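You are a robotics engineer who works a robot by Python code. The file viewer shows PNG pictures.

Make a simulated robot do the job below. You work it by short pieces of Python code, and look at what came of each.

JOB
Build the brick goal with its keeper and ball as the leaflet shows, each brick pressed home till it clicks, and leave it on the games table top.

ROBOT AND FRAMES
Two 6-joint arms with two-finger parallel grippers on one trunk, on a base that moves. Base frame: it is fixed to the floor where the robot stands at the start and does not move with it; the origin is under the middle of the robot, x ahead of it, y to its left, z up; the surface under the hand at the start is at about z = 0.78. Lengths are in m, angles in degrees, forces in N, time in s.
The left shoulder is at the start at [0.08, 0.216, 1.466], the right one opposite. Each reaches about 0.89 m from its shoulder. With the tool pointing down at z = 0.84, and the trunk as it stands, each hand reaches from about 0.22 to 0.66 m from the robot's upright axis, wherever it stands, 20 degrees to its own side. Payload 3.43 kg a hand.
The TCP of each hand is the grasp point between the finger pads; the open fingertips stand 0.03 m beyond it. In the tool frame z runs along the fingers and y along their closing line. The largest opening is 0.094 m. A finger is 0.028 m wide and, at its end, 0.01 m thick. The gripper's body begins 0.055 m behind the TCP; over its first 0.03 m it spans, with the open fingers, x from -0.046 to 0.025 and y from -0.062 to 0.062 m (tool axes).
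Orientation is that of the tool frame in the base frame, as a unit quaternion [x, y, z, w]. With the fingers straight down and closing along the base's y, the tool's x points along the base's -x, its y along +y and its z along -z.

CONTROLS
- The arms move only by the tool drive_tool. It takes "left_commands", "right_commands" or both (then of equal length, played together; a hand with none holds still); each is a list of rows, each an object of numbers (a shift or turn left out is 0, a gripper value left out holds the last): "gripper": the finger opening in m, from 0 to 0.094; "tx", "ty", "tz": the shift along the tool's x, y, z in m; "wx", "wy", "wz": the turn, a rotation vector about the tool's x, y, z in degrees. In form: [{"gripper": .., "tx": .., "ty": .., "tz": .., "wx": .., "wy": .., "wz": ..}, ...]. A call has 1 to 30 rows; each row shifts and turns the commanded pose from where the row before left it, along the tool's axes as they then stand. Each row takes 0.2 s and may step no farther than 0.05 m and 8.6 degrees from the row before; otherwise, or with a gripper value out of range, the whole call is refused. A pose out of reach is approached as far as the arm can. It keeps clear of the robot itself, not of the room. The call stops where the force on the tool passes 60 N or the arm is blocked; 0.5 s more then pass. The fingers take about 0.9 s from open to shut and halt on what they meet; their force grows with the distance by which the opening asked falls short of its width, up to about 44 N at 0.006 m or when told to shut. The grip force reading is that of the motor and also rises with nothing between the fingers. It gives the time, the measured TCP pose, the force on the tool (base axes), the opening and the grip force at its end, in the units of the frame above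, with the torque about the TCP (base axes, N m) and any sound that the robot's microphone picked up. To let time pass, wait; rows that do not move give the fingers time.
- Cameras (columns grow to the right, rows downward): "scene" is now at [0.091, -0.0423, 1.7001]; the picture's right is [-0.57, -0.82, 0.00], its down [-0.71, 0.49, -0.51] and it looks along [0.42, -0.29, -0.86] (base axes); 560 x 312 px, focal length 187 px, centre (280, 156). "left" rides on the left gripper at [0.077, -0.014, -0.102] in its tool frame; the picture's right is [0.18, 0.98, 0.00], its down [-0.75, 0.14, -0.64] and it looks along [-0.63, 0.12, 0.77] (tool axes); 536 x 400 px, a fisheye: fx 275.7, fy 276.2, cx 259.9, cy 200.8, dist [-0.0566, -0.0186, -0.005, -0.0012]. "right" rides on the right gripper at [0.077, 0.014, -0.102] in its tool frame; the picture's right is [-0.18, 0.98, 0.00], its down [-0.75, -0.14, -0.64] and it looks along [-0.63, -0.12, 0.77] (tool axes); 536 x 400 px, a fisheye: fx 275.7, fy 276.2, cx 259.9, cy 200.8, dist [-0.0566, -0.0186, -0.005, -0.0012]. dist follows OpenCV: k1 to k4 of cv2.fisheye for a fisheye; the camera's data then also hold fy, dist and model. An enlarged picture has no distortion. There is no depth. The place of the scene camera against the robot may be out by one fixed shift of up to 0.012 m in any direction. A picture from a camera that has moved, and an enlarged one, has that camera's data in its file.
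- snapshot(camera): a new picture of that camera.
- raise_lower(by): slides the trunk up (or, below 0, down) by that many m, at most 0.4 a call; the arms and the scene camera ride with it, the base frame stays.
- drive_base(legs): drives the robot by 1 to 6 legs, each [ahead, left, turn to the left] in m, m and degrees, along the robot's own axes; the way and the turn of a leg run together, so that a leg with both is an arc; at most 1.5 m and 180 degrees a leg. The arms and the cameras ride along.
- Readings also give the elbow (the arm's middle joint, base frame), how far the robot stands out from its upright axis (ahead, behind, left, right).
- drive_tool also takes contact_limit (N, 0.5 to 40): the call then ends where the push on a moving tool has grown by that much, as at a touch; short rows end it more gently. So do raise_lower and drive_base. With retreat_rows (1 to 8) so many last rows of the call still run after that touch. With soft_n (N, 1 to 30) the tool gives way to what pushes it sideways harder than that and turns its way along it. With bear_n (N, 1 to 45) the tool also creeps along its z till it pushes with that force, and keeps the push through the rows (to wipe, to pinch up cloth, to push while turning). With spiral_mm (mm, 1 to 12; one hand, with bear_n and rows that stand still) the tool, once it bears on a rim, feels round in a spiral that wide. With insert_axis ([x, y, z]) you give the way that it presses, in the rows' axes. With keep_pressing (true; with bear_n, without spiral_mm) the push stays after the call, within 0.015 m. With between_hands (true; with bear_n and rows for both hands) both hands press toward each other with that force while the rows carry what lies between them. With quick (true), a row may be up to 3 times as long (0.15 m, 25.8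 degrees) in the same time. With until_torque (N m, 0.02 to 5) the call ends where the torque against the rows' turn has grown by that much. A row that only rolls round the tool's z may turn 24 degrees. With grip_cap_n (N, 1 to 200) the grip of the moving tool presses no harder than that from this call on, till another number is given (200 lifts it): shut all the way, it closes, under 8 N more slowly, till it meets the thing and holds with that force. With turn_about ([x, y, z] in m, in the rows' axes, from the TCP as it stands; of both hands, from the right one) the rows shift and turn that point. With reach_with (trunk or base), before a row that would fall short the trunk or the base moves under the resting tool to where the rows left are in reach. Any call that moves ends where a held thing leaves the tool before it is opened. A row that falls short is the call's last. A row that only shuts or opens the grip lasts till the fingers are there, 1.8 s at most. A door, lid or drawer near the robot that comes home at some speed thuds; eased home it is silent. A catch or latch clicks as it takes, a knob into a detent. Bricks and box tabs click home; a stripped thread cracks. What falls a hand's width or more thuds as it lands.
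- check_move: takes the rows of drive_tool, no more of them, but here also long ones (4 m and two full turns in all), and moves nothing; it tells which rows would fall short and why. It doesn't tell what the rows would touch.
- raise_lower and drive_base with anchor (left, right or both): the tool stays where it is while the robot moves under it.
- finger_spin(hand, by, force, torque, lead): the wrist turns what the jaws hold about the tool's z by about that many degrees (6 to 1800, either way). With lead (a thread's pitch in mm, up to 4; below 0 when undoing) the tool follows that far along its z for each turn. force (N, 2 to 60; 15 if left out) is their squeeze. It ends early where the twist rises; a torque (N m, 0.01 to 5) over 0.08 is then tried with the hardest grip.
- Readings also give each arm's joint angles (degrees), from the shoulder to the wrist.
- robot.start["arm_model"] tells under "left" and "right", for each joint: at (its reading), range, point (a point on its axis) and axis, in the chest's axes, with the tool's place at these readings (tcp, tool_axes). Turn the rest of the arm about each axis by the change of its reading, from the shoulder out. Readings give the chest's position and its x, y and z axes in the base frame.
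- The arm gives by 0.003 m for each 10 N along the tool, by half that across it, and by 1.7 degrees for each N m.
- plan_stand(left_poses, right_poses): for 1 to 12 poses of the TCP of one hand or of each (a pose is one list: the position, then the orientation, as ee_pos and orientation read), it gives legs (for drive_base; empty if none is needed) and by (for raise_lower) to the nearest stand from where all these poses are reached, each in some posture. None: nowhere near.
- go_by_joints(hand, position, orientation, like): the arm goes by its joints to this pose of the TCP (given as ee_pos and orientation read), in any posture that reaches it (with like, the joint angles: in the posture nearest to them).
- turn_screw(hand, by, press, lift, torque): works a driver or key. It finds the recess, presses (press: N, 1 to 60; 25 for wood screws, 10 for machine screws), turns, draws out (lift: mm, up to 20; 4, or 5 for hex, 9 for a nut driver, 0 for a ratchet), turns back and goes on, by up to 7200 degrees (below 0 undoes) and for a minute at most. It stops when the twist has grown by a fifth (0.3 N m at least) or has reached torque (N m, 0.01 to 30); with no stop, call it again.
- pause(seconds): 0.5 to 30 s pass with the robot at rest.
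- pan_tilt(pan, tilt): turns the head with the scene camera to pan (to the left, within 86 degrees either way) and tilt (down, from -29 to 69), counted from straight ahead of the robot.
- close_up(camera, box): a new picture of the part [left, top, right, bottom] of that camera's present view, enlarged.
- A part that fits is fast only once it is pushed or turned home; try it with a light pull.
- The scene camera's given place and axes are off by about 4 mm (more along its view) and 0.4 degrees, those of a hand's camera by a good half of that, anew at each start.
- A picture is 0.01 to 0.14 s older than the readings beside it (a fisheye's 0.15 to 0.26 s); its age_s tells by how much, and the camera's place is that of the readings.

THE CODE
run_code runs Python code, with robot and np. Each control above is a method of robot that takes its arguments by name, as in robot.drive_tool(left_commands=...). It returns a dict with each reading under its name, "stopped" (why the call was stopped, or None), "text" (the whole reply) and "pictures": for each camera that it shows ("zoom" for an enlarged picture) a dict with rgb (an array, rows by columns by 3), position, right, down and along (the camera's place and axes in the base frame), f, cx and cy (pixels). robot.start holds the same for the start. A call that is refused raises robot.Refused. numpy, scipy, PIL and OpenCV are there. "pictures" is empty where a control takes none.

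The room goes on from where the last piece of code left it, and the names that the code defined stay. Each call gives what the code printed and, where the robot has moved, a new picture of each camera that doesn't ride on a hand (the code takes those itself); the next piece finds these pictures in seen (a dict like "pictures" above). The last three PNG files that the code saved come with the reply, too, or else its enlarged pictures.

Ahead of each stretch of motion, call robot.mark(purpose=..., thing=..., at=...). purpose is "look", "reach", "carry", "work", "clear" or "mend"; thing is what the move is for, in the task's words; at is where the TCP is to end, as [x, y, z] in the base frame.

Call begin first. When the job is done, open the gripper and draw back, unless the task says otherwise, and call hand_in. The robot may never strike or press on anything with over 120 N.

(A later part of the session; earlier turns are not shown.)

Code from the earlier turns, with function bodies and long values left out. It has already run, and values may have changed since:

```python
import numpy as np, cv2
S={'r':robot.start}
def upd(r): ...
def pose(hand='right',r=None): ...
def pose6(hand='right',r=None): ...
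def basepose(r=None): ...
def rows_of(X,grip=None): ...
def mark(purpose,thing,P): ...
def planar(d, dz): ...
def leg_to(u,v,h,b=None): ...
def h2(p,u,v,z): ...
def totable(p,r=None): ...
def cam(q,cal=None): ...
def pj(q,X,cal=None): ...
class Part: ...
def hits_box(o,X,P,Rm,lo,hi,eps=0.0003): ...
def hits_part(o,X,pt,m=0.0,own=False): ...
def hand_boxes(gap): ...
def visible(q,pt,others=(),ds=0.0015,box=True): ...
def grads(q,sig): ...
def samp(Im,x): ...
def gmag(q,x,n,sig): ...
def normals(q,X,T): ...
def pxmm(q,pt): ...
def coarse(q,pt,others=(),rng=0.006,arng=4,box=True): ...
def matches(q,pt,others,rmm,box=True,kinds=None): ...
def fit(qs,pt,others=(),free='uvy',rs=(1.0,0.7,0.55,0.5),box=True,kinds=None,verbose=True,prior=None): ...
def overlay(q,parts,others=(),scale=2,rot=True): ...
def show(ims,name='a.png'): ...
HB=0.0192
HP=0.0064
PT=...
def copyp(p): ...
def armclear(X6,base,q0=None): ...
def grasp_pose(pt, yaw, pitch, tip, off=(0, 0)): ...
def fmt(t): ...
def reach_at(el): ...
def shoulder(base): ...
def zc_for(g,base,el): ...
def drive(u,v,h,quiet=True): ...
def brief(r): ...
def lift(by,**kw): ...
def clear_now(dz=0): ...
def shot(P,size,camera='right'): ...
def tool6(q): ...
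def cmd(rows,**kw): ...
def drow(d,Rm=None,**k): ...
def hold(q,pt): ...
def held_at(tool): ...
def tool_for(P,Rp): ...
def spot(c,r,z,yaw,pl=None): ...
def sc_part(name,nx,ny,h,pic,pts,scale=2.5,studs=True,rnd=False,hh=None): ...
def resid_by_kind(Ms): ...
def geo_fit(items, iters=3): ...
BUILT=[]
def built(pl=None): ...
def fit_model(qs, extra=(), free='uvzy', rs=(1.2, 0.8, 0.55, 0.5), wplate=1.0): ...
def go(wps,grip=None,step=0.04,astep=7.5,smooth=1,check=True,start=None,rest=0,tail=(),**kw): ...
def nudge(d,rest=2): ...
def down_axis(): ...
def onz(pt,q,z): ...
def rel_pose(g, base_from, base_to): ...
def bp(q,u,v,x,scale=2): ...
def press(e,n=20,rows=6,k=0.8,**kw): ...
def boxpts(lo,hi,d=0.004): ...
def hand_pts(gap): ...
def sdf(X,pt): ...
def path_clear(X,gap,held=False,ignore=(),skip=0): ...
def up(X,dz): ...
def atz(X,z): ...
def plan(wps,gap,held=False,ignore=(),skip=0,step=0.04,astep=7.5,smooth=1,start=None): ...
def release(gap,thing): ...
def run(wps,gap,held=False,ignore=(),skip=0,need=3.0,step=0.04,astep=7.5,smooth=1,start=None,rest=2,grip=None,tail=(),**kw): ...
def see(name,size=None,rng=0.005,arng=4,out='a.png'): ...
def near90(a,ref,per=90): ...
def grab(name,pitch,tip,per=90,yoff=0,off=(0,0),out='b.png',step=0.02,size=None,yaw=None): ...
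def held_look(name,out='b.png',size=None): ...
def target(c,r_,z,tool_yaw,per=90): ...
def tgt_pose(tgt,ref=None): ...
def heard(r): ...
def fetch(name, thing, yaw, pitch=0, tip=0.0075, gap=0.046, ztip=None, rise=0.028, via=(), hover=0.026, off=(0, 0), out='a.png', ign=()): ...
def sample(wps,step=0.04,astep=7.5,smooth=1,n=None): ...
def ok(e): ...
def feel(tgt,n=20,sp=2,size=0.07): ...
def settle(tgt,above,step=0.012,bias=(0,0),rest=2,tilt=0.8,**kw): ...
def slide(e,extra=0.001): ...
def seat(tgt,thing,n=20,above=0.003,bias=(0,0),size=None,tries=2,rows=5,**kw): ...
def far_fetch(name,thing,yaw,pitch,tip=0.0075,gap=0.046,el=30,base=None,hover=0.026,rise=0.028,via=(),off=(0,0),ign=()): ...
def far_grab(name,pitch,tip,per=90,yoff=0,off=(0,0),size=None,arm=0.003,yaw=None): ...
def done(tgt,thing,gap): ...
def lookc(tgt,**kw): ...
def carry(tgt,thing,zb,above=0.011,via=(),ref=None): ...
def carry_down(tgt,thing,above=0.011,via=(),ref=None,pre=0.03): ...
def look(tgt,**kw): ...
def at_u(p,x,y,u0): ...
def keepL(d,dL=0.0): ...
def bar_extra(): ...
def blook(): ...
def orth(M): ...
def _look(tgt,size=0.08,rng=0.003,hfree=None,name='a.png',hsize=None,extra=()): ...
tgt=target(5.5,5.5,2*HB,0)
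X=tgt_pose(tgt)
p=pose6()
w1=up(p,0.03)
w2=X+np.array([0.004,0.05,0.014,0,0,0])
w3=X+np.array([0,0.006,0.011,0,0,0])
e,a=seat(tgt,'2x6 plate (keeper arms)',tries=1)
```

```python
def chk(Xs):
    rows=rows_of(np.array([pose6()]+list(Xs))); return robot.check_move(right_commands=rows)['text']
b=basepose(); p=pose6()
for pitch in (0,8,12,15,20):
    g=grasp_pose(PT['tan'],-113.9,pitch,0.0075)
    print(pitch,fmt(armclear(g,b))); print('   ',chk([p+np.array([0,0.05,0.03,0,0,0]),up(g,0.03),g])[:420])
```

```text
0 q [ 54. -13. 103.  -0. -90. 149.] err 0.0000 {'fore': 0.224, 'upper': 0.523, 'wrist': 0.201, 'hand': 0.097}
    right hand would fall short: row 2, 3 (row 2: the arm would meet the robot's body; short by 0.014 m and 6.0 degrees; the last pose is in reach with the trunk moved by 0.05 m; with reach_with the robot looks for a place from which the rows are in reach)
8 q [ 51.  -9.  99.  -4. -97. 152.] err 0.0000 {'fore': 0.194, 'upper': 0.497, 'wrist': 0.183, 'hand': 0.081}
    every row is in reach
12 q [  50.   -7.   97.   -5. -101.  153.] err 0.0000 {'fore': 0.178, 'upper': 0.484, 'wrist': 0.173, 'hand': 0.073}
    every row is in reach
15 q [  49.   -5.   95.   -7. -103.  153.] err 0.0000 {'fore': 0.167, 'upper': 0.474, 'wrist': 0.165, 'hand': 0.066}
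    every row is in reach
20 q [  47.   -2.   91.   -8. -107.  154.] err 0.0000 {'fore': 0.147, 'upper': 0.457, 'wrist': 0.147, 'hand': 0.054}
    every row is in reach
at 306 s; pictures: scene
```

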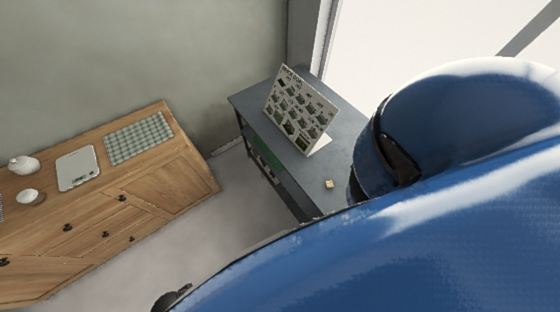

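```python
done(tgt,'2x6 plate (keeper arms)',0.034)
Rm=pose()[1]; S['pre']+=[drow([0,0.0008,0.006],Rm),drow([0,0.0012,0.008],Rm)]
st=pose6()+np.array([0,0.002,0.014,0,0,0])
g=grasp_pose(PT['tan'],-113.9,10,0.0075); mark('reach','tan brick (keeper head)',g)
w=[st+np.array([0,0.025,0.008,0,0,0]),np.array([0.70,-0.255,0.872,-45,4,0]),np.array([0.57,-0.216,0.858,-100,9,0]),up(g,0.026)]
print(plan(w,0.034,start=st))
run(w,0.034,start=st,need=1.5,grip=lambda i,n:0.046 if i>=3 else None)
pt=see('tan')
```

```text
t 307.0 hand [ 0.7662 -0.3661  0.8559  0.0347 -0.2878  0.2967] F [-0.1614  1.544   2.9   ] gap 0.0307 grip 44.1 zc 1.4206 q [ 88.4  16.4  76.3   0.2 -92.9   0.4] stops so far: 2
  rows 18 clear [(1.7, 'bar'), (5.4, 'pl6'), (10.6, 'tan'), (11.6, 'yel')]
1.7
  rows 18 clear [(1.7, 'bar'), (5.4, 'pl6'), (10.6, 'tan'), (11.6, 'yel')]
  t 311.8 hand [   0.5287   -0.2141    0.8435 -113.7541   10.4847    0.0965] F [ 0.0713 -0.1868 -0.8   ] gap 0.0457 grip 0.0 zc 1.4208 q [  49.8   -8.5  103.1   -4.9 -103.9  152.1] stops so far: 2
tan [ 528.01 -218.7   779.44] ypr [-25.02   0.     0.  ] n 377/392 med 0.07 mm
at 312 s; pictures: scene, a.png
```

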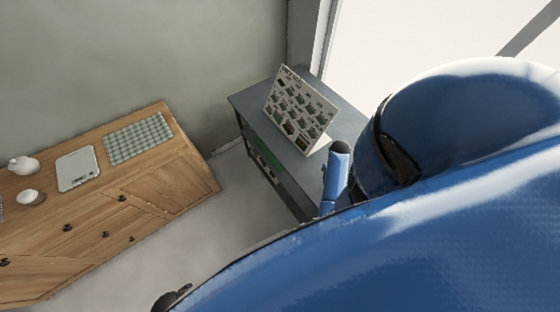

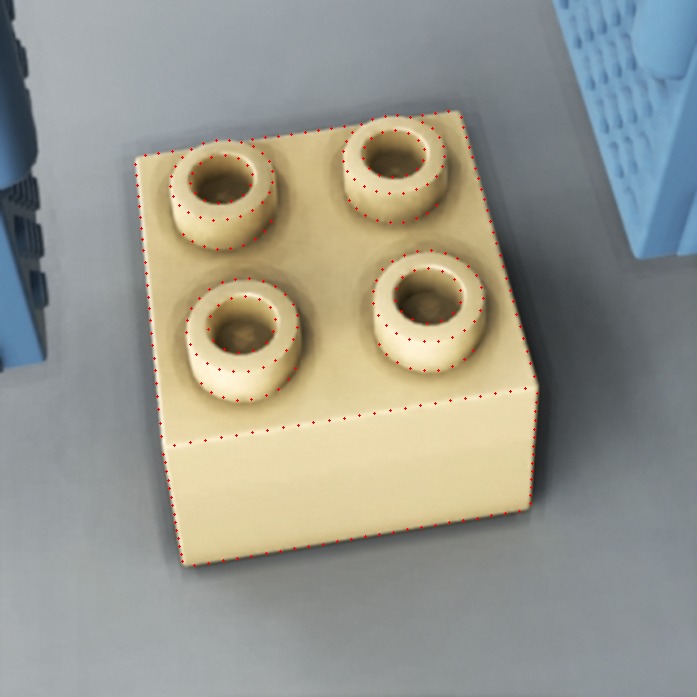

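```python
grab('tan',10,0.0075)
tgt=target(5.5,5.5,2*HB+HP,-90); X=tgt_pose(tgt); print(tgt,X); mark('carry','tan brick (keeper head)',X); p=pose6()
run([up(p,0.025),X+np.array([-0.045,0.06,0.016,-4,0,0]),X+np.array([0,0.008,0.014,0,0,0]),up(X,0.011)],S['r']['right_finger_gap'],held=True,skip=0.012,step=0.035,rest=3)
e,a=lookc(tgt)
```

```text
rows 4 clear [(7.0, 'tan'), (7.1, 'table'), (78.6, 'leaflet')]
  t 313.8 hand [   0.5289   -0.2145    0.8186 -115.2463    9.6759    0.0642] F [ 0.0493 -0.4094  0.4   ] gap 0.0301 grip 44.3 zc 1.4208 q [ 50.2  -8.9  99.   -4.4 -98.8 153.7] stops so far: 2
tan [ 526.73 -219.33  779.43] ypr [-25.08   0.     0.  ] n 297/317 med 0.08 mm
held in tool [ 1.85  0.06 39.35]
  tool [   0.5287   -0.2149    0.8185 -115.1895    9.7714    0.0138]
(5.5, 5.5, 0.0448, 0.0) [  0.7652  -0.361    0.8693 -90.2056   9.7714   0.0138]
  rows 13 clear [(6.9, 'pl6'), (13.3, 'yel'), (14.5, 'table'), (16.5, 'bar')]
  t 317.1 hand [  0.7643  -0.3614   0.8808 -90.3528   9.8036  -0.3088] F [ 0.0357 -0.0934 -0.8   ] gap 0.0301 grip 44.2 zc 1.4208 q [ 83.5  16.5  80.   -9.9 -97.8  94.7] stops so far: 2
plate [ 766.64 -379.49  779.14] ypr [-0.16  0.    0.  ] n 3297/3813 med 0.11
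plate [ 766.67 -379.5   779.22] ypr [-0.12 -0.14 -0.09] n 3321/3813 med 0.10
tan [ 764.9  -365.33  841.85] ypr [-0.42  0.45 -0.08] n 289/319 med 0.07 mm
held in tool [ 2.06  0.1  39.04]
OFFSET mm [-1.36 -2.12 11.57] deg [-0.08  0.45 -0.3 ]
   corrected [-1.33 -1.88 11.89]
at 317 s; pictures: scene, b.png, a.png
```

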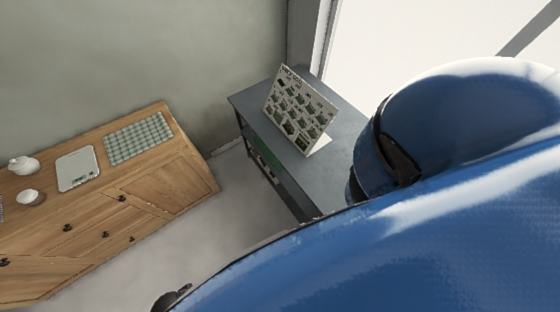

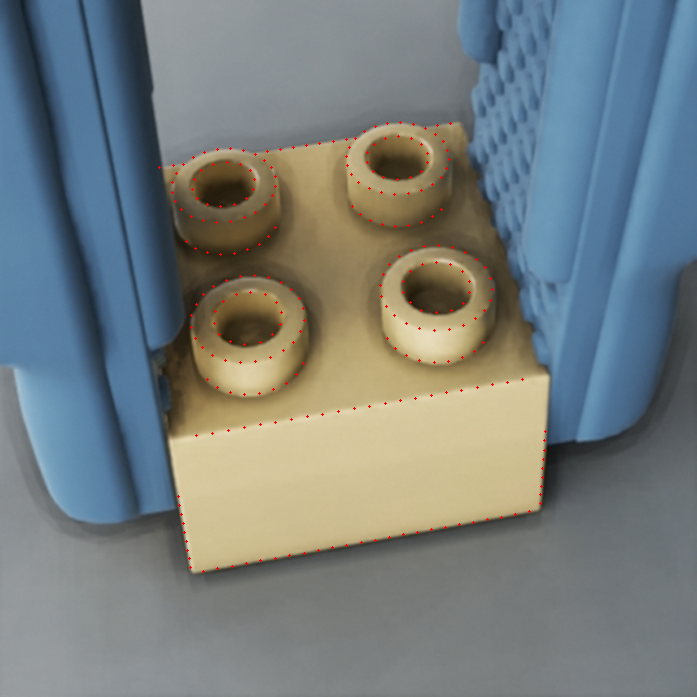

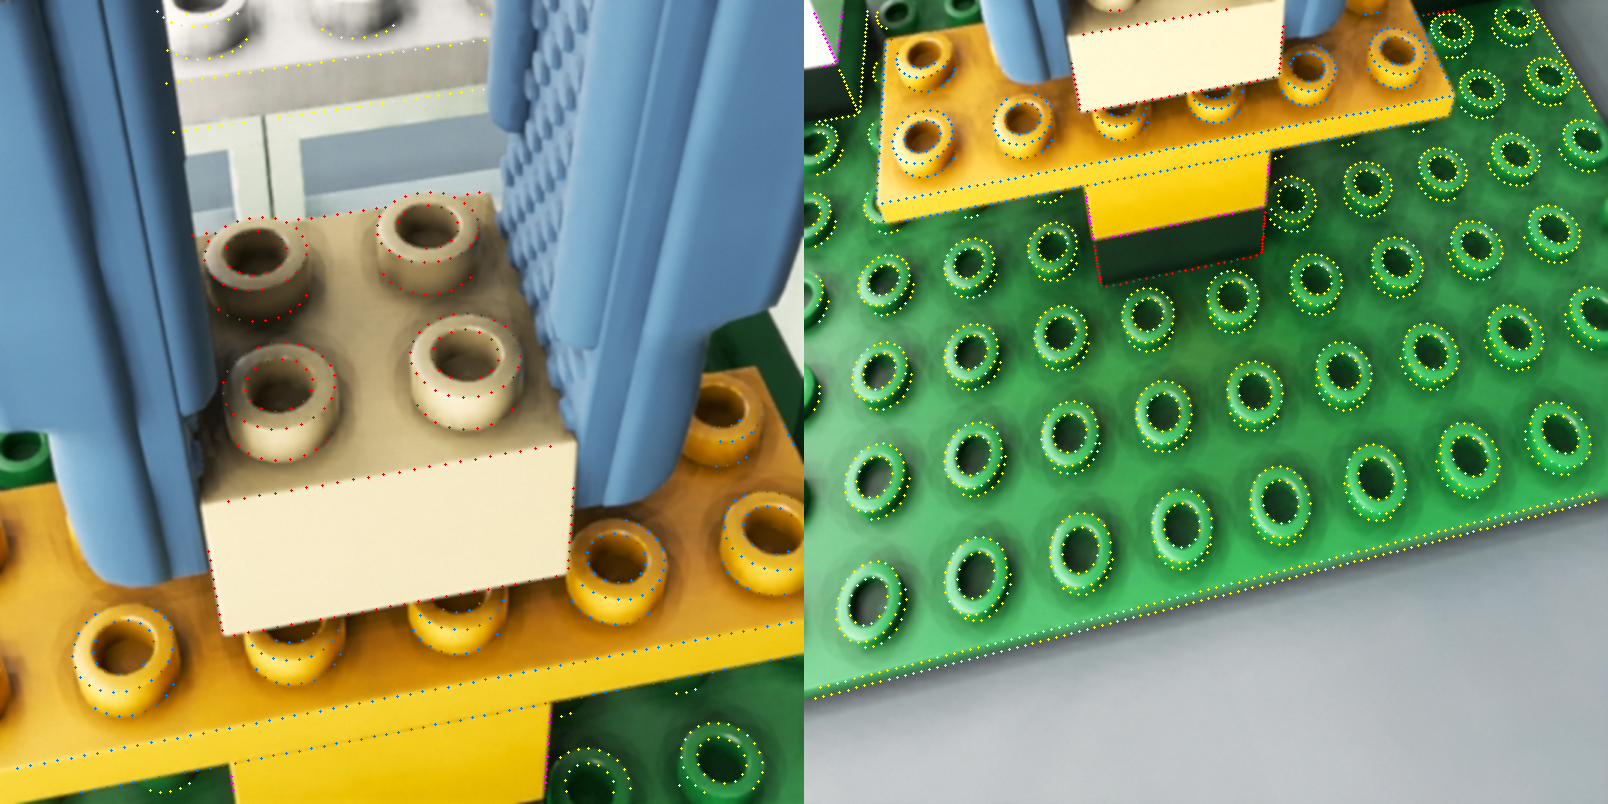

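```python
S['back']=0.025
e,a=seat(tgt,'tan brick (keeper head)'); print(ok(e))
```

```text
t 318.8 hand [  0.7689  -0.3599   0.8737 -89.8753   9.8028   0.0651] F [ 0.9037 -0.4042  4.    ] gap 0.0301 grip 44.0 zc 1.4199 q [ 83.2  17.   78.   -9.8 -95.9  94.8] stops so far: 2
plate [ 767.89 -379.62  779.74] ypr [-0.07  0.    0.  ] n 3147/3619 med 0.12
plate [ 767.99 -379.56  779.76] ypr [ 0.02 -0.33  0.12] n 3246/3627 med 0.10
tan [ 768.46 -363.44  835.25] ypr [ 0.16  0.3  -0.18] n 290/319 med 0.08 mm
held in tool [ 2.08  0.09 39.05]
OFFSET mm [1.51 0.51 3.97] deg [-0.18  0.3   0.14]
   corrected [1.54 0.76 4.28]
  t 320.1 hand [  0.7659  -0.3586   0.8725 -89.9707   9.8083   0.0733] F [ 1.9092 -0.2343  1.6   ] gap 0.0301 grip 44.1 zc 1.4198 q [ 83.2  16.3  78.8  -9.8 -95.9  94.8] stops so far: 2
plate [ 765.53 -380.39  780.04] ypr [0.1 0.  0. ] n 3279/3733 med 0.10
plate [ 765.56 -380.39  780.07] ypr [ 0.14 -0.12 -0.04] n 3316/3723 med 0.10
tan [ 764.99 -364.39  834.27] ypr [ 0.21  0.05 -0.07] n 288/319 med 0.07 mm
held in tool [ 2.04  0.1  39.11]
OFFSET mm [-0.14 -0.13  3.06] deg [-0.07  0.05  0.07]
   corrected [-0.11  0.12  3.37]
  t 321.5 hand [  0.7648  -0.3601   0.87   -89.9845   9.7791   0.2346] F [-0.7661  0.8849 18.4   ] gap 0.0301 grip 44.2 zc 1.4211 q [ 83.3  16.7  77.4  -9.8 -94.9  94.9] heard: click stops so far: 2
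plate [ 764.6  -379.57  779.35] ypr [0.04 0.   0.  ] n 3170/3593 med 0.10
plate [ 764.62 -379.58  779.4 ] ypr [ 0.06 -0.09 -0.07] n 3201/3597 med 0.10
tan [ 764.16 -363.76  830.02] ypr [ 0.11 -0.08 -0.04] n 291/317 med 0.08 mm
held in tool [ 1.9   0.03 39.39]
OFFSET mm [-0.17 -0.38 -0.47] deg [-0.04 -0.08  0.05]
   corrected [-0.14 -0.12 -0.16]
True
at 322 s; pictures: scene, c.png
```

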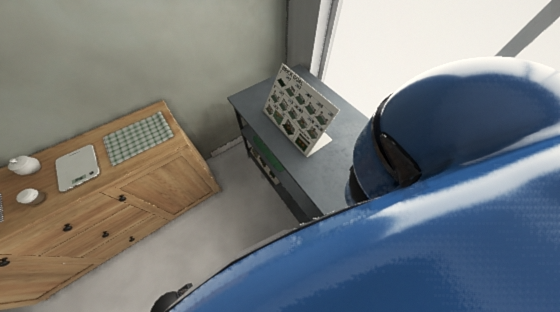

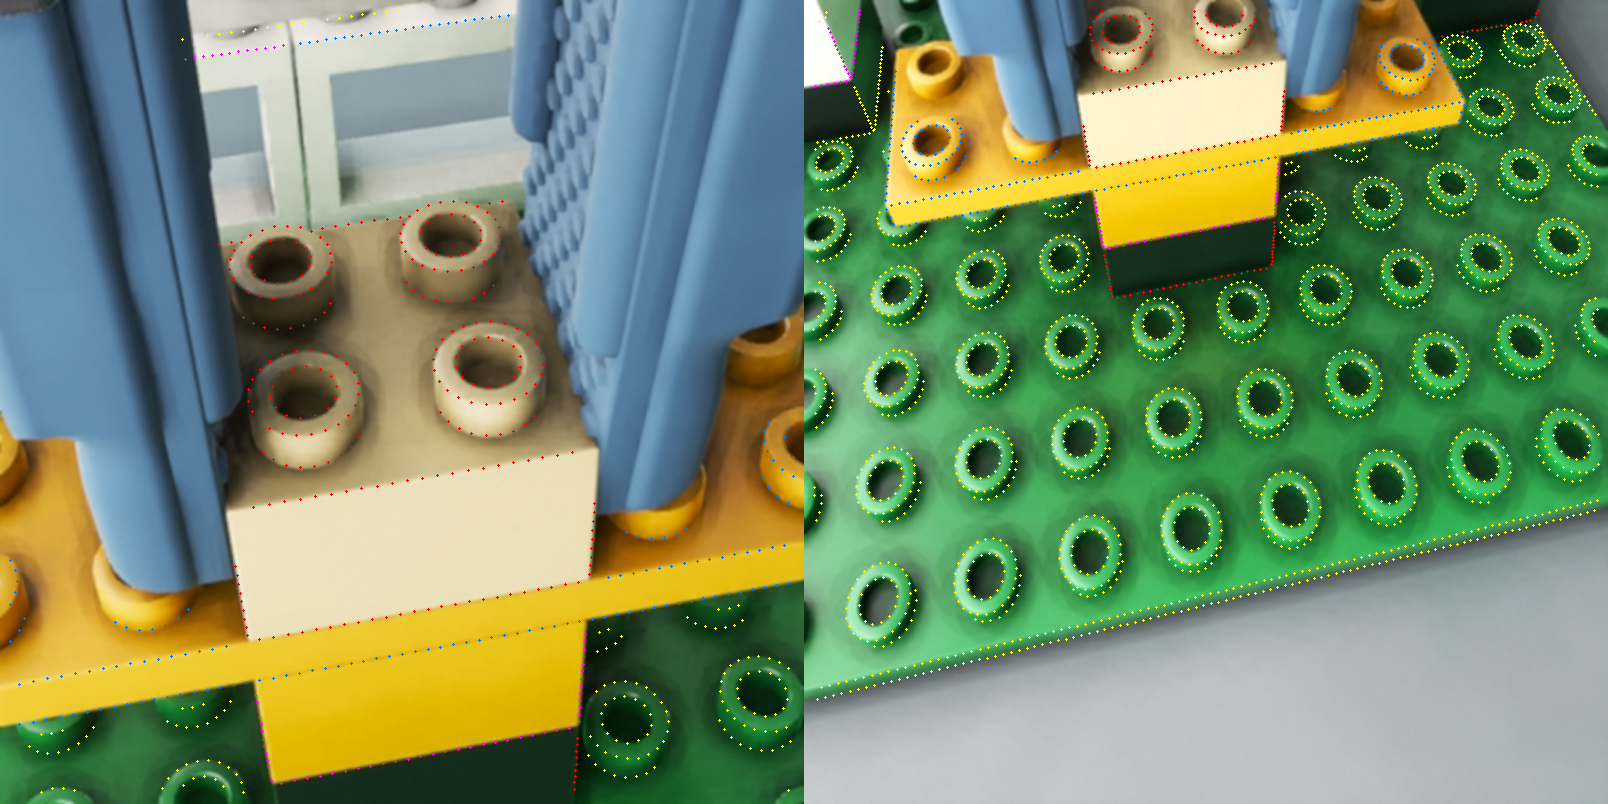

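```python
b=basepose(); print(b,pose6('left'),S['r'].get('left_elbow'))
for pitch in (0,4,6):
    g=grasp_pose(PT['tile'],10.3,pitch,0.0012,(0.0015,0)); zc=zc_for(g,list(b[:3]),32); print(pitch,g,zc,fmt(armclear(g,list(b[:3])+[zc+0.02])) if zc else None)
print(S['r']['text'])
```

```text
[ 0.091  -0.4476 89.0167  1.4211] [-0.143  -0.2729  0.872  88.884  -0.0641 -0.095 ] [-0.2763, -0.5181, 1.1336]
0 [ 0.955  -0.5071  0.8102 10.3     0.      0.    ] 1.1467338974188617 q [101.  64.  27.  -0. -92. -22.] err 0.0000 {'fore': 0.406, 'upper': 0.406, 'wrist': 0.54, 'hand': 0.475}
4 [ 0.9531 -0.5075  0.8111 10.3     4.      0.    ] 1.2077974469540058 q [101.  60.  25.   2. -81. -23.] err 0.0000 {'fore': 0.41, 'upper': 0.413, 'wrist': 0.535, 'hand': 0.473}
6 [ 0.9521 -0.5077  0.8115 10.3     6.      0.    ] 1.2311515757616696 q [102.  59.  24.   2. -77. -23.] err 0.0000 {'fore': 0.412, 'upper': 0.416, 'wrist': 0.533, 'hand': 0.472}
time: 321.5
left_ee_pos: [-0.2309, -0.2039, 0.872]
left_orientation: [-0.559, 0.829, -0.001, 0.0]
left_contact_force: [0.5, -0.3, 0.0]
left_mean force: [-0.01, 0.08, -0.29]
left_torque: [-0.02, 0.01, 0.02]
left_finger_gap: 0.0942
left_gripper_force: 0.1
left_joint angles: [13.0, -43.4, 0.0, 130.4, 0.0, -87.0, -13.0]
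left_elbow: [-0.2763, -0.5181, 1.1336]
right_ee_pos: [0.586, -0.6092, 0.87]
right_orientation: [0.82, 0.565, -0.069, 0.05]
right_contact_force: [-0.4, 1.1, 18.4]
right_mean force: [-0.85, 0.86, 13.89]
right_torque: [0.03, 0.12, 0.01]
right_finger_gap: 0.0301
right_gripper_force: 44.2
right_joint angles: [83.3, 16.7, 0.0, 77.4, -9.8, -94.9, 94.9]
right_elbow: [0.2912, -0.4962, 1.0819]
right joints allow a turn about the tool's z of: [70.0, -260.0]
trunk travel left (down, up): [-0.752, 0.088]
robot x, y, heading: [-0.0747, -0.4531, 68.1]
stands out: [0.305, 0.41, 0.344, 0.719]
chest position: [-0.0747, -0.4506, 1.4211]
chest axes: [[0.3727, 0.9279, 0.0002], [-0.9279, 0.3727, -0.0025], [-0.0023, 0.0007, 1.0]]
head pan, tilt: [-34.8, 59.5]
heard: click
stops so far: 2
at 322 s; pictures: none, as the robot has not moved
```

```python
done(tgt,'tan brick (keeper head)',0.040)
pt=far_fetch('tile','brown tile (keeper hair)',10.3,5,tip=0.0012,el=34,rise=0.034,off=(0.0015,0),hover=0.018)
```

```text
t 322.3 hand [  0.7649  -0.3601   0.87   -89.8697   9.8968  -0.0007] F [0.8662 1.9364 2.7   ] gap 0.0301 grip 44.0 zc 1.4193 q [ 83.3  16.4  78.2  -9.8 -95.3  94.8] stops so far: 2
  grasp [ 0.9526 -0.5076  0.8113 10.3     5.      0.    ] zc 1.2189676540480716 q [102.  56.  34.   2. -86. -23.] err 0.0000 {'fore': 0.408, 'upper': 0.41, 'wrist': 0.534, 'hand': 0.472}
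  rows 18 clear [(3.6, 'tan'), (7.0, 'pl6'), (11.6, 'bar'), (15.0, 'yel')]
  t 327.0 hand [ 0.9531 -0.5081  1.0106 10.1998  5.0202  0.4704] F [-0.445   0.0441 -0.3   ] gap 0.0464 grip 0.1 zc 1.4195 q [101.8  57.1  32.5   2.3 -85.1 -23. ] stops so far: 2
  t 329.7 hand [ 0.953  -0.5085  0.831   9.9761  5.0292  0.366 ] F [-0.5469 -0.53    0.    ] gap 0.0464 grip 0.1 zc 1.2398 q [101.7  57.   32.8   2.2 -85.3 -22.8] stops so far: 2
tile [ 951.75 -506.93  779.86] ypr [9.99 0.   0.  ] n 131/153 med 0.06 mm
at 330 s; pictures: scene, a.png
```

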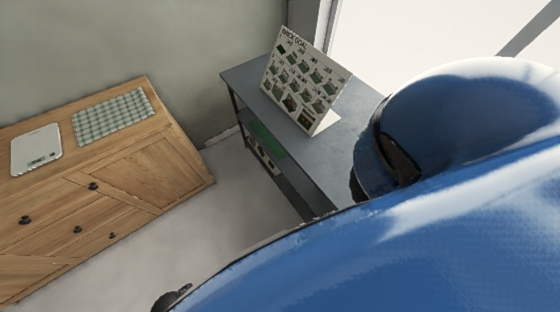

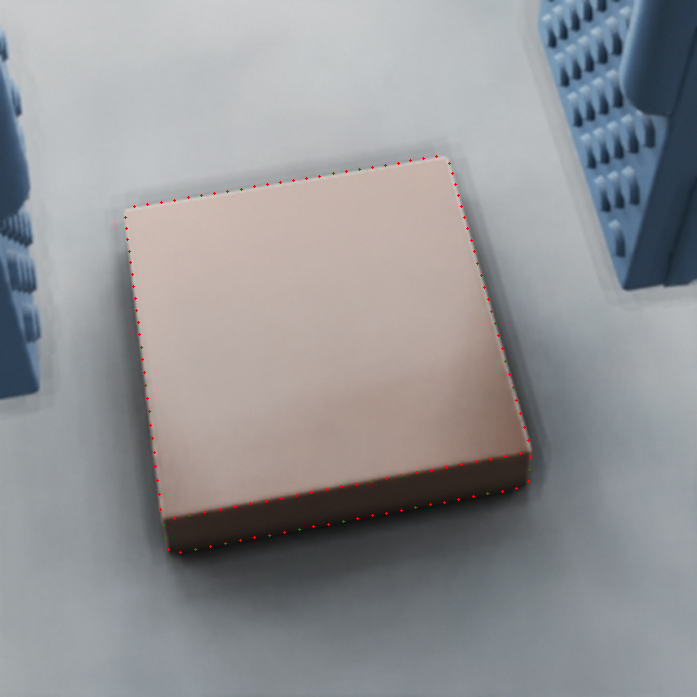

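```python
grab('tile',5,0.001,off=(0.0015,0),step=0.012)
tgt=target(5.5,5.5,3*HB+HP,-90); X=tgt_pose(tgt); print(tgt,X)
b=basepose()
for zc in (1.33,1.35,1.37): print(zc,fmt(armclear(up(X,0.03),list(b[:3])+[zc])))
```

```text
rows 4 clear [(1.1, 'table'), (7.3, 'tile'), (54.5, 'bar'), (55.0, 'w3')]
  t 331.9 hand [ 0.9504 -0.5081  0.8105 10.0007  4.9964 -0.4453] F [-0.9478 -0.0408 -0.1   ] gap 0.0310 grip 43.7 zc 1.2398 q [101.7  56.7  30.    1.6 -82.  -22.8] stops so far: 2
tile [ 951.86 -508.3   779.11] ypr [9.76 0.   0.  ] n 71/95 med 0.03 mm
held in tool [ 0.47  0.14 32.16]
  tool [ 0.9496 -0.5086  0.8112 10.1137  4.9107 -0.3598]
(5.5, 5.5, 0.064, -90.0) [  0.7644  -0.3611   0.8818 -89.5851   4.9107  -0.3598]
1.33 q [  86.   19.   97.   -6. -115.   91.] err 0.0136 {'fore': 0.313, 'upper': 0.371, 'wrist': 0.321, 'hand': 0.224}
1.35 q [  86.   19.   96.   -5. -115.   91.] err 0.0000 {'fore': 0.314, 'upper': 0.376, 'wrist': 0.321, 'hand': 0.224}
1.37 q [  86.   18.   93.   -5. -112.   91.] err 0.0000 {'fore': 0.315, 'upper': 0.383, 'wrist': 0.321, 'hand': 0.224}
at 332 s; pictures: scene, b.png
```

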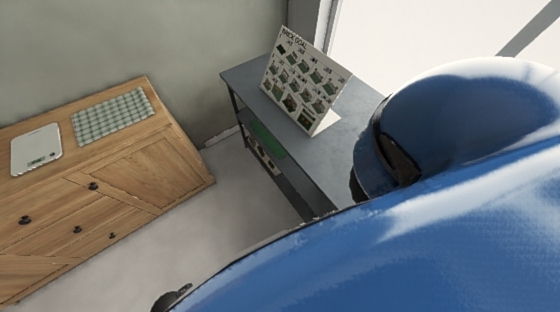

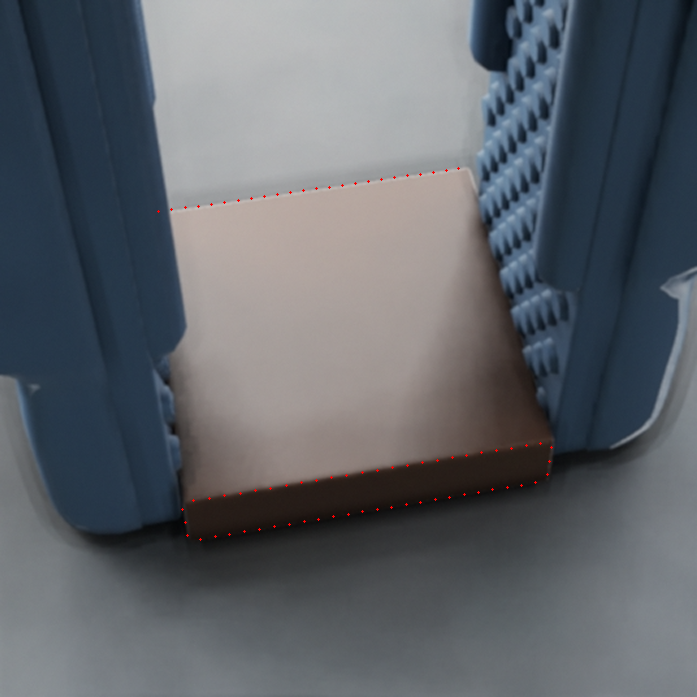

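```python
mark('carry','brown tile (keeper hair)',X)
lift(0.135)
run([X+np.array([0.012,0.004,0.04,5,0,0]),up(X,0.011)],S['r']['right_finger_gap'],held=True,step=0.035,rest=3)
e,a=lookc(tgt)
```

```text
t 334.1 hand [ 0.9503 -0.5085  0.946  10.0116  4.8775 -0.4562] F [-0.8459  0.5333  0.    ] gap 0.0310 grip 44.2 zc 1.3711 q [101.7  56.3  31.    1.6 -82.7 -22.9] stops so far: 2
  rows 16 clear [(6.9, 'tan'), (16.4, 'bar'), (26.1, 'pl6'), (27.8, 'w3')]
  t 338.0 hand [  0.7633  -0.361    0.8951 -89.4769   4.9239  -0.3511] F [-1.0328  0.462  -0.4   ] gap 0.0310 grip 44.0 zc 1.3711 q [  85.5   16.9   91.3   -5.  -108.7   91.3] stops so far: 2
plate [ 765.03 -379.75  779.83] ypr [0.12 0.   0.  ] n 3593/4164 med 0.09
plate [ 765.06 -379.74  779.85] ypr [ 0.15 -0.09  0.01] n 3633/4162 med 0.10
tile [ 761.74 -362.51  862.34] ypr [-89.5    0.13  -0.05] n 88/90 med 0.03 mm
held in tool [-0.19 -0.16 33.51]
OFFSET mm [-2.94  1.27 12.06] deg [0.13 0.05 0.35]
   corrected [-2.91  1.5  12.39]
at 338 s; pictures: scene, a.png
```

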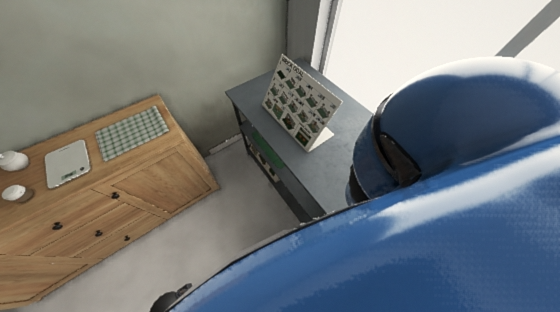

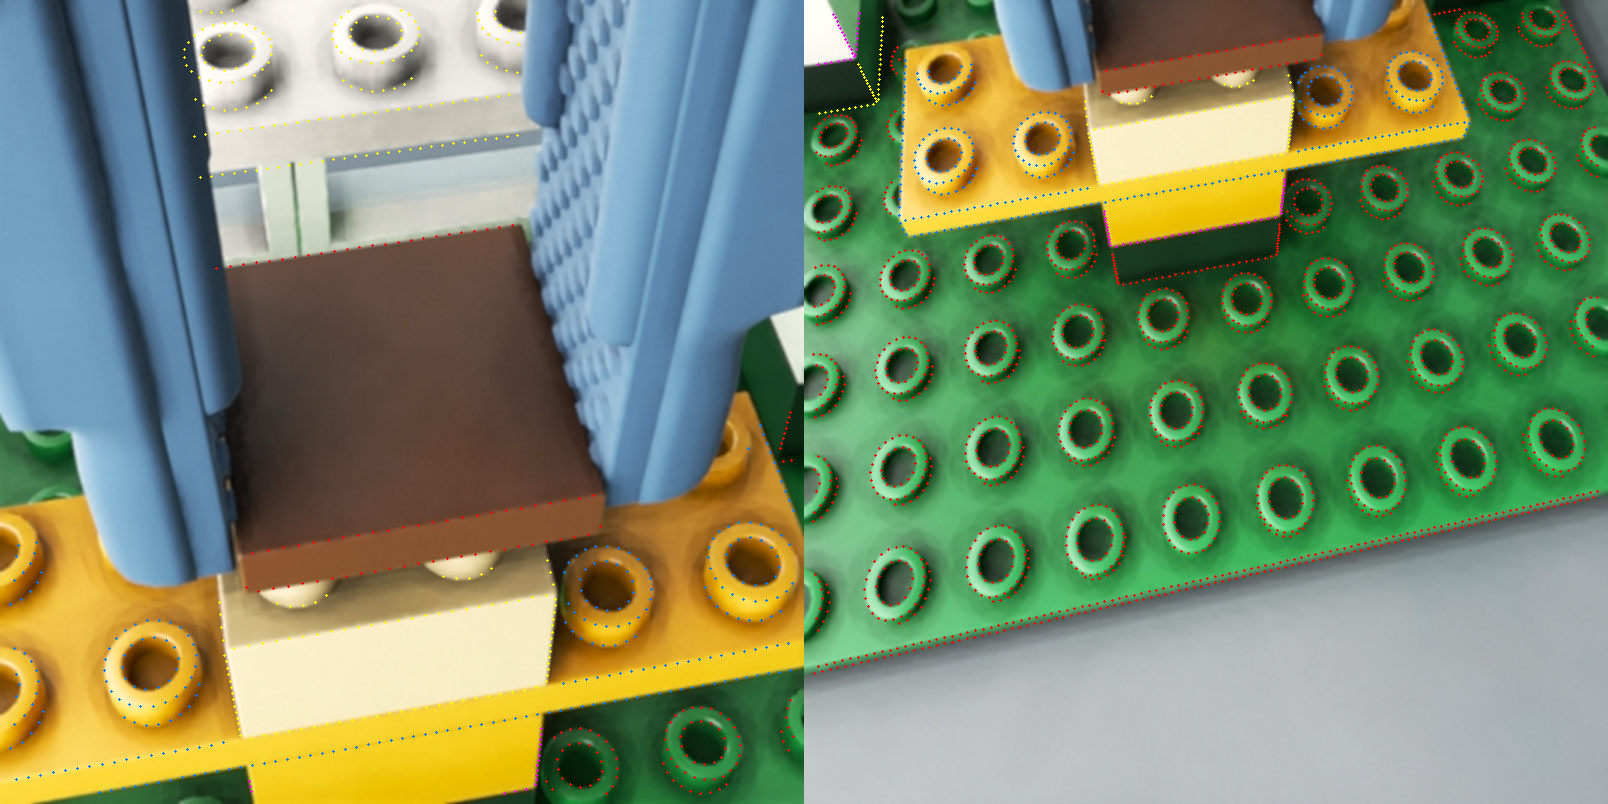

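```python
S['H']=(np.array([0.0005,0.0001,0.0321]),S['H'][1]); S['rb']=0.0002
e,a=look(tgt,size=0.07,hfree='uvy')
```

```text
plate [ 765.03 -379.77  779.82] ypr [0.12 0.   0.  ] n 3619/4195 med 0.10
plate [ 765.06 -379.75  779.85] ypr [ 0.15 -0.1   0.  ] n 3646/4192 med 0.10
tile [ 762.01 -361.68  863.68] ypr [-89.61   0.14  -0.05] n 94/95 med 0.09 mm
held in tool [ 0.51  0.12 32.1 ]
OFFSET mm [-2.64  2.1  13.4 ] deg [0.14 0.05 0.24]
   corrected [-2.63  2.21 13.56]
at 338 s; pictures: a.png
```

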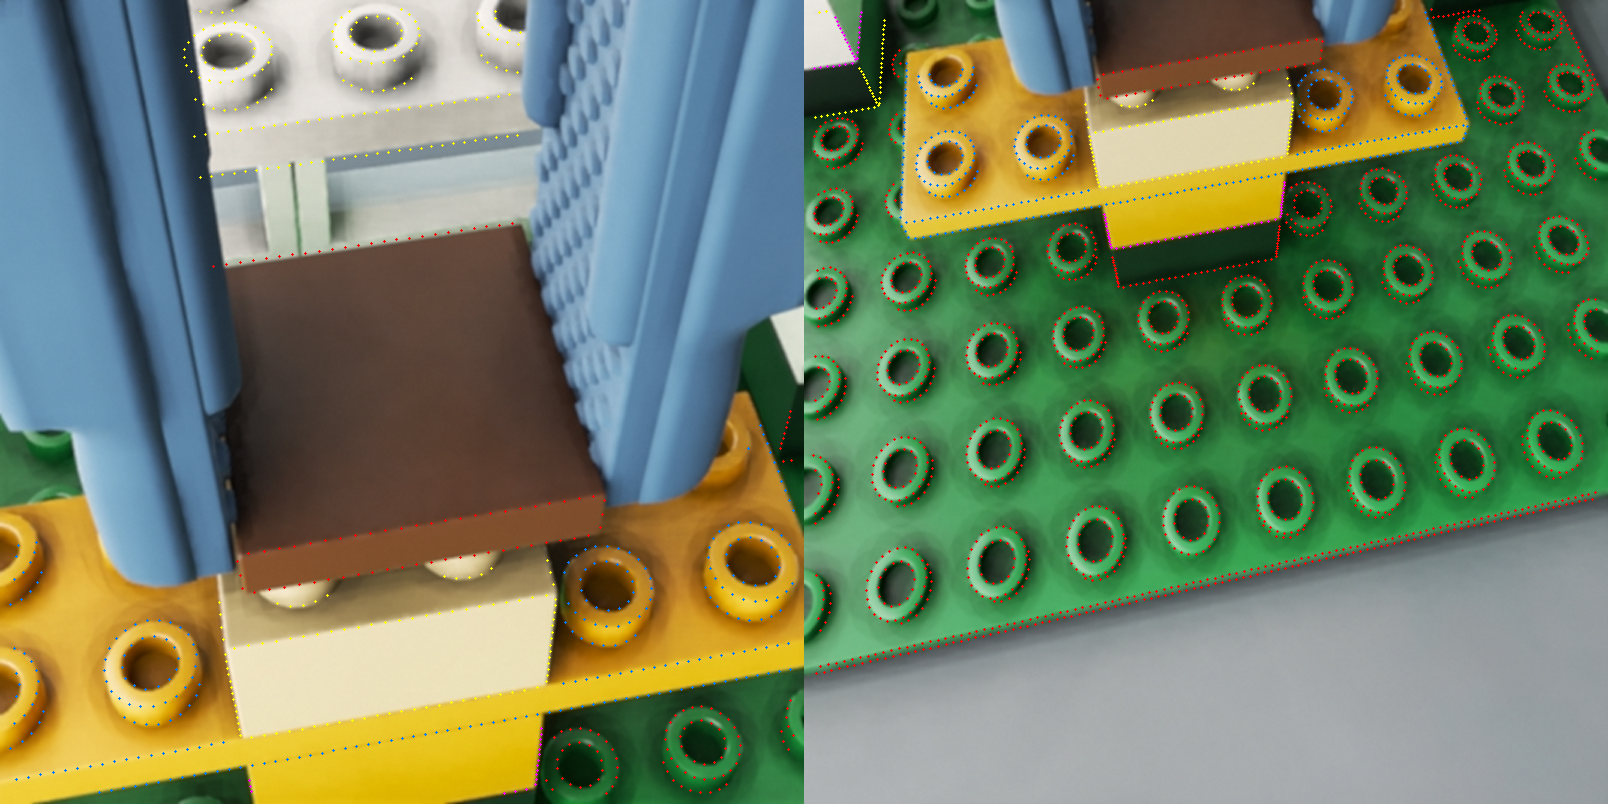

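```python
e,a=seat(tgt,'brown tile (keeper hair)',hfree='uvy',tries=1); print(ok(e))
```

```text
t 339.5 hand [  0.7656  -0.3628   0.8853 -89.4769   4.9239  -0.3511] F [-1.8073  0.8085  2.8   ] gap 0.0310 grip 44.1 zc 1.3709 q [  85.9   17.3   88.8   -5.  -106.7   91.2] stops so far: 2
plate [ 767.22 -379.65  780.36] ypr [0.07 0.   0.  ] n 3392/3934 med 0.10
plate [ 767.27 -379.66  780.45] ypr [ 0.11 -0.16 -0.05] n 3412/3926 med 0.09
tile [ 766.7  -363.74  853.83] ypr [-89.47   0.1   -0.05] n 92/95 med 0.05 mm
held in tool [ 0.48  0.11 32.1 ]
OFFSET mm [ 0.01 -0.28  3.05] deg [0.1  0.05 0.42]
   corrected [ 0.03 -0.16  3.21]
  t 340.9 hand [  0.7658  -0.3629   0.8811 -89.3865   4.9862  -0.2607] F [-3.6775  2.3422 21.1   ] gap 0.0310 grip 43.8 zc 1.3715 q [  85.8   17.5   87.6   -5.2 -105.7   91.3] heard: click stops so far: 2
plate [ 766.23 -380.45  779.58] ypr [0.11 0.   0.  ] n 3345/3873 med 0.09
plate [ 766.25 -380.45  779.6 ] ypr [ 0.12 -0.04 -0.03] n 3366/3873 med 0.09
tile [ 766.09 -364.8   849.61] ypr [-89.56  -0.02   0.02] n 92/95 med 0.03 mm
held in tool [ 0.47  0.1  32.1 ]
OFFSET mm [ 0.02 -0.43 -0.35] deg [-0.02 -0.02  0.32]
   corrected [ 0.04 -0.31 -0.19]
True
at 341 s; pictures: scene, c.png
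```

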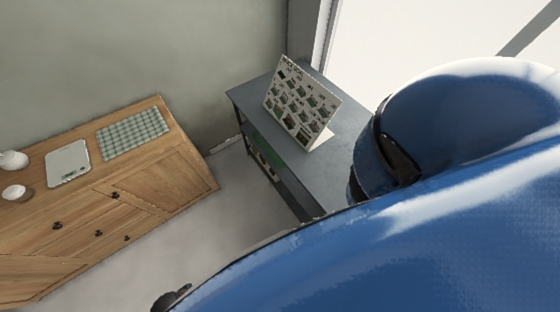

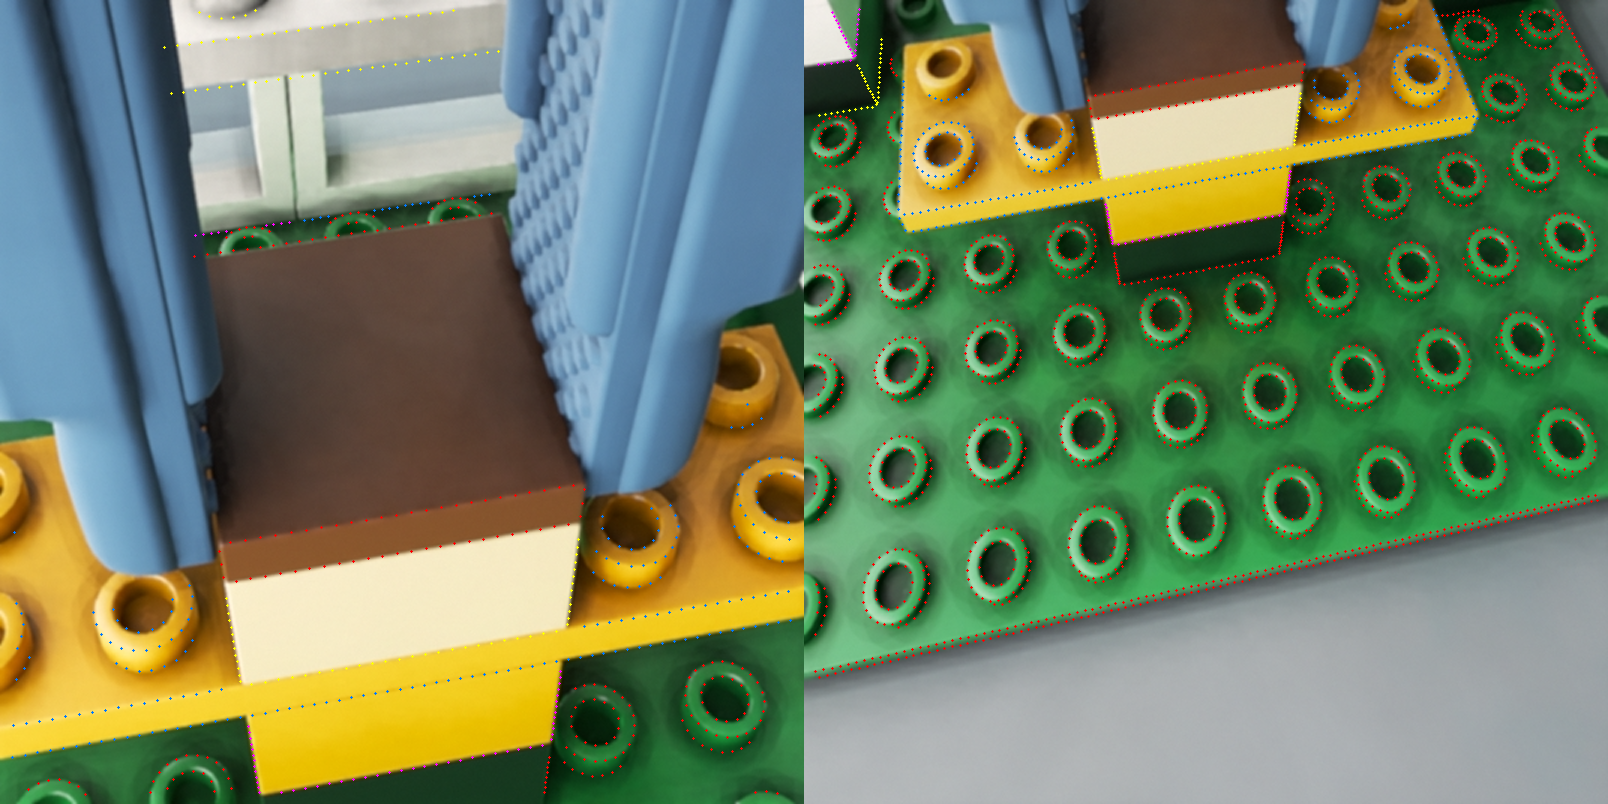

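```python
r=robot.close_up(camera='scene',box=[275,95,345,155]); from PIL import Image
im=r['pictures']['zoom']['rgb']; print(im.shape); Image.fromarray(im).resize((im.shape[1]*3,im.shape[0]*3),Image.LANCZOS).save('a.png')
import os; print(sorted(os.listdir('.'))[:60])
```

```text
(312, 560, 3)
['.link', '.mark', '.new', '.shown', 'a.png', 'b.png', 'c.png', 'l.png', 'lib.py', 'now.json', 'pics', 'printed.txt', 'r.png']
at 341 s; pictures: a.png
```

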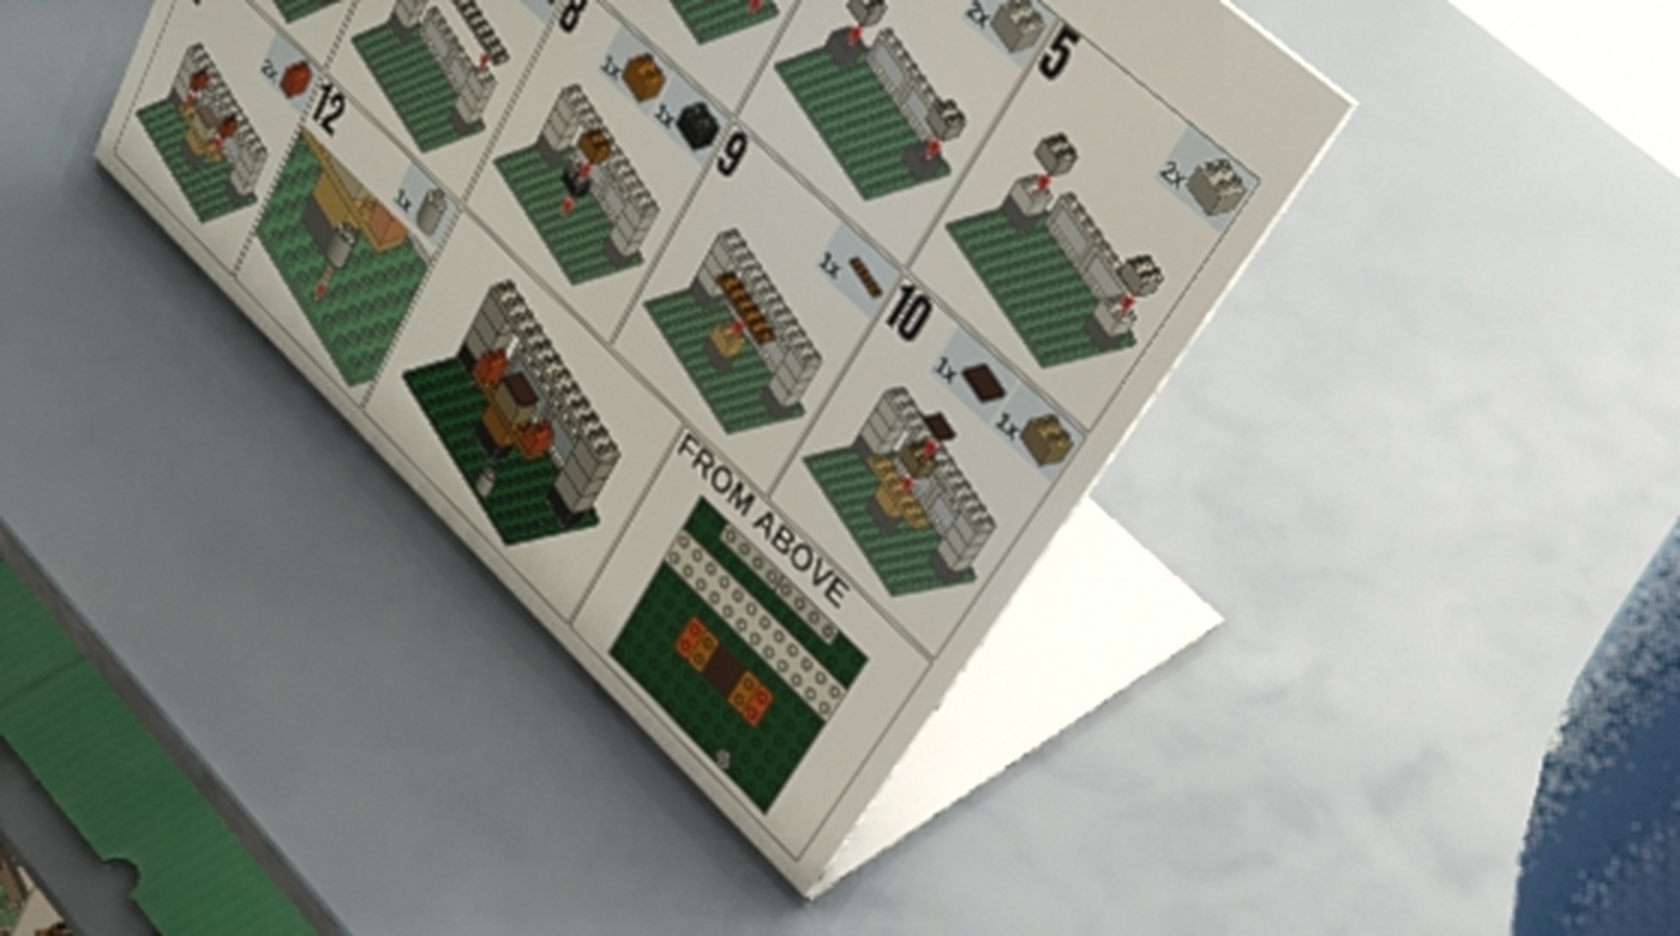

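```python
done(tgt,'brown tile (keeper hair)',0.040); S['rb']=0.0004
pt=far_fetch('or2','orange 1x2 brick (glove)',-11.7,12,tip=0.006,gap=0.034,el=38,rise=0.02)
```

```text
t 341.9 hand [  0.7683  -0.3641   0.8815 -89.3856   4.8269  -0.2893] F [-0.6506  1.1431  3.1   ] gap 0.0310 grip 43.9 zc 1.3708 q [  85.9   17.2   88.4   -5.  -106.1   91.1] stops so far: 2
  grasp [  0.9251  -0.1689   0.8173 -11.7     12.       0.    ] zc 1.2848929793404087 q [ 69.  49.  38.  -6. -76.  33.] err 0.0000 {'fore': 0.183, 'upper': 0.255, 'wrist': 0.229, 'hand': 0.181}
  rows 15 clear [(-1.0, 'tile'), (2.2, 'tan'), (16.4, 'bar'), (19.6, 'pl6')]
Traceback (most recent call last):
  File "code125", line 2, in <module>
    pt=far_fetch('or2','orange 1x2 brick (glove)',-11.7,12,tip=0.006,gap=0.034,el=38,rise=0.02)
  File "code63", line 26, in far_fetch
    run([up(pose6(),rise)]+list(via)+[pre],min(gap,g0),skip=0.004,grip=lambda i,n:gap if i>=3 else None,need=2.0,rest=0,ignore=ign)
    ~~~^^^^^^^^^^^^^^^^^^^^^^^^^^^^^^^^^^^^^^^^^^^^^^^^^^^^^^^^^^^^^^^^^^^^^^^^^^^^^^^^^^^^^^^^^^^^^^^^^^^^^^^^^^^^^^^^^^^^^^^^^^^^
  File "code51", line 40, in run
    if c<need: raise RuntimeError('too close')
               ^^^^^^^^^^^^^^^^^^^^^^^^^^^^^^^
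RuntimeError: too close
at 342 s; pictures: scene
```

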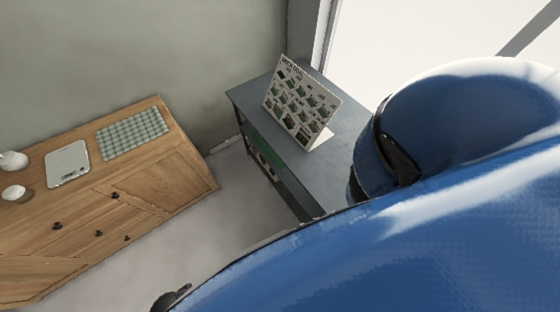

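```python
tile_=BUILT.pop(); e,a=look(tgt,size=0.07,hfree='uvy',name='c.png'); BUILT.append(tile_); print(S['pre'])
pt=far_fetch('or2','orange 1x2 brick (glove)',-11.7,12,tip=0.006,gap=0.040,el=38,rise=0.02)
```

```text
plate [ 766.8  -380.48  779.02] ypr [0.03 0.   0.  ] n 3366/3920 med 0.11
plate [ 766.83 -380.41  778.94] ypr [ 0.05 -0.09  0.2 ] n 3339/3882 med 0.10
tile [ 766.51 -365.61  849.39] ypr [-89.6   -0.01  -0.03] n 93/95 med 0.03 mm
held in tool [ 0.47  0.13 32.1 ]
OFFSET mm [-0.   -0.5  -0.33] deg [-0.01  0.03  0.35]
   corrected [ 0.03 -0.26 -0.01]
[{'gripper': 0.04}]
  grasp [  0.9251  -0.1689   0.8173 -11.7     12.       0.    ] zc 1.2848929793404087 q [ 69.  49.  38.  -6. -76.  33.] err 0.0000 {'fore': 0.183, 'upper': 0.255, 'wrist': 0.229, 'hand': 0.181}
  rows 15 clear [(2.3, 'tile'), (5.6, 'tan'), (17.0, 'bar'), (19.9, 'pl6')]
  t 345.9 hand [  0.9244  -0.1676   0.9001 -11.9182  11.9855  -0.0609] F [0.4892 0.4009 0.2   ] gap 0.0402 grip 0.0 zc 1.3709 q [ 68.7  48.5  37.8  -6.6 -76.3  33.2] stops so far: 2
  t 347.2 hand [  0.9235  -0.1682   0.8456 -12.0416  11.9499   0.0625] F [0.4671 0.1784 0.4   ] gap 0.0402 grip 0.1 zc 1.3146 q [ 68.7  48.3  38.3  -6.6 -76.5  33.3] stops so far: 2
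or2 [ 927.53 -171.17  778.64] ypr [-11.61   0.     0.  ] n 260/285 med 0.07 mm
at 347 s; pictures: scene, c.png, a.png
```

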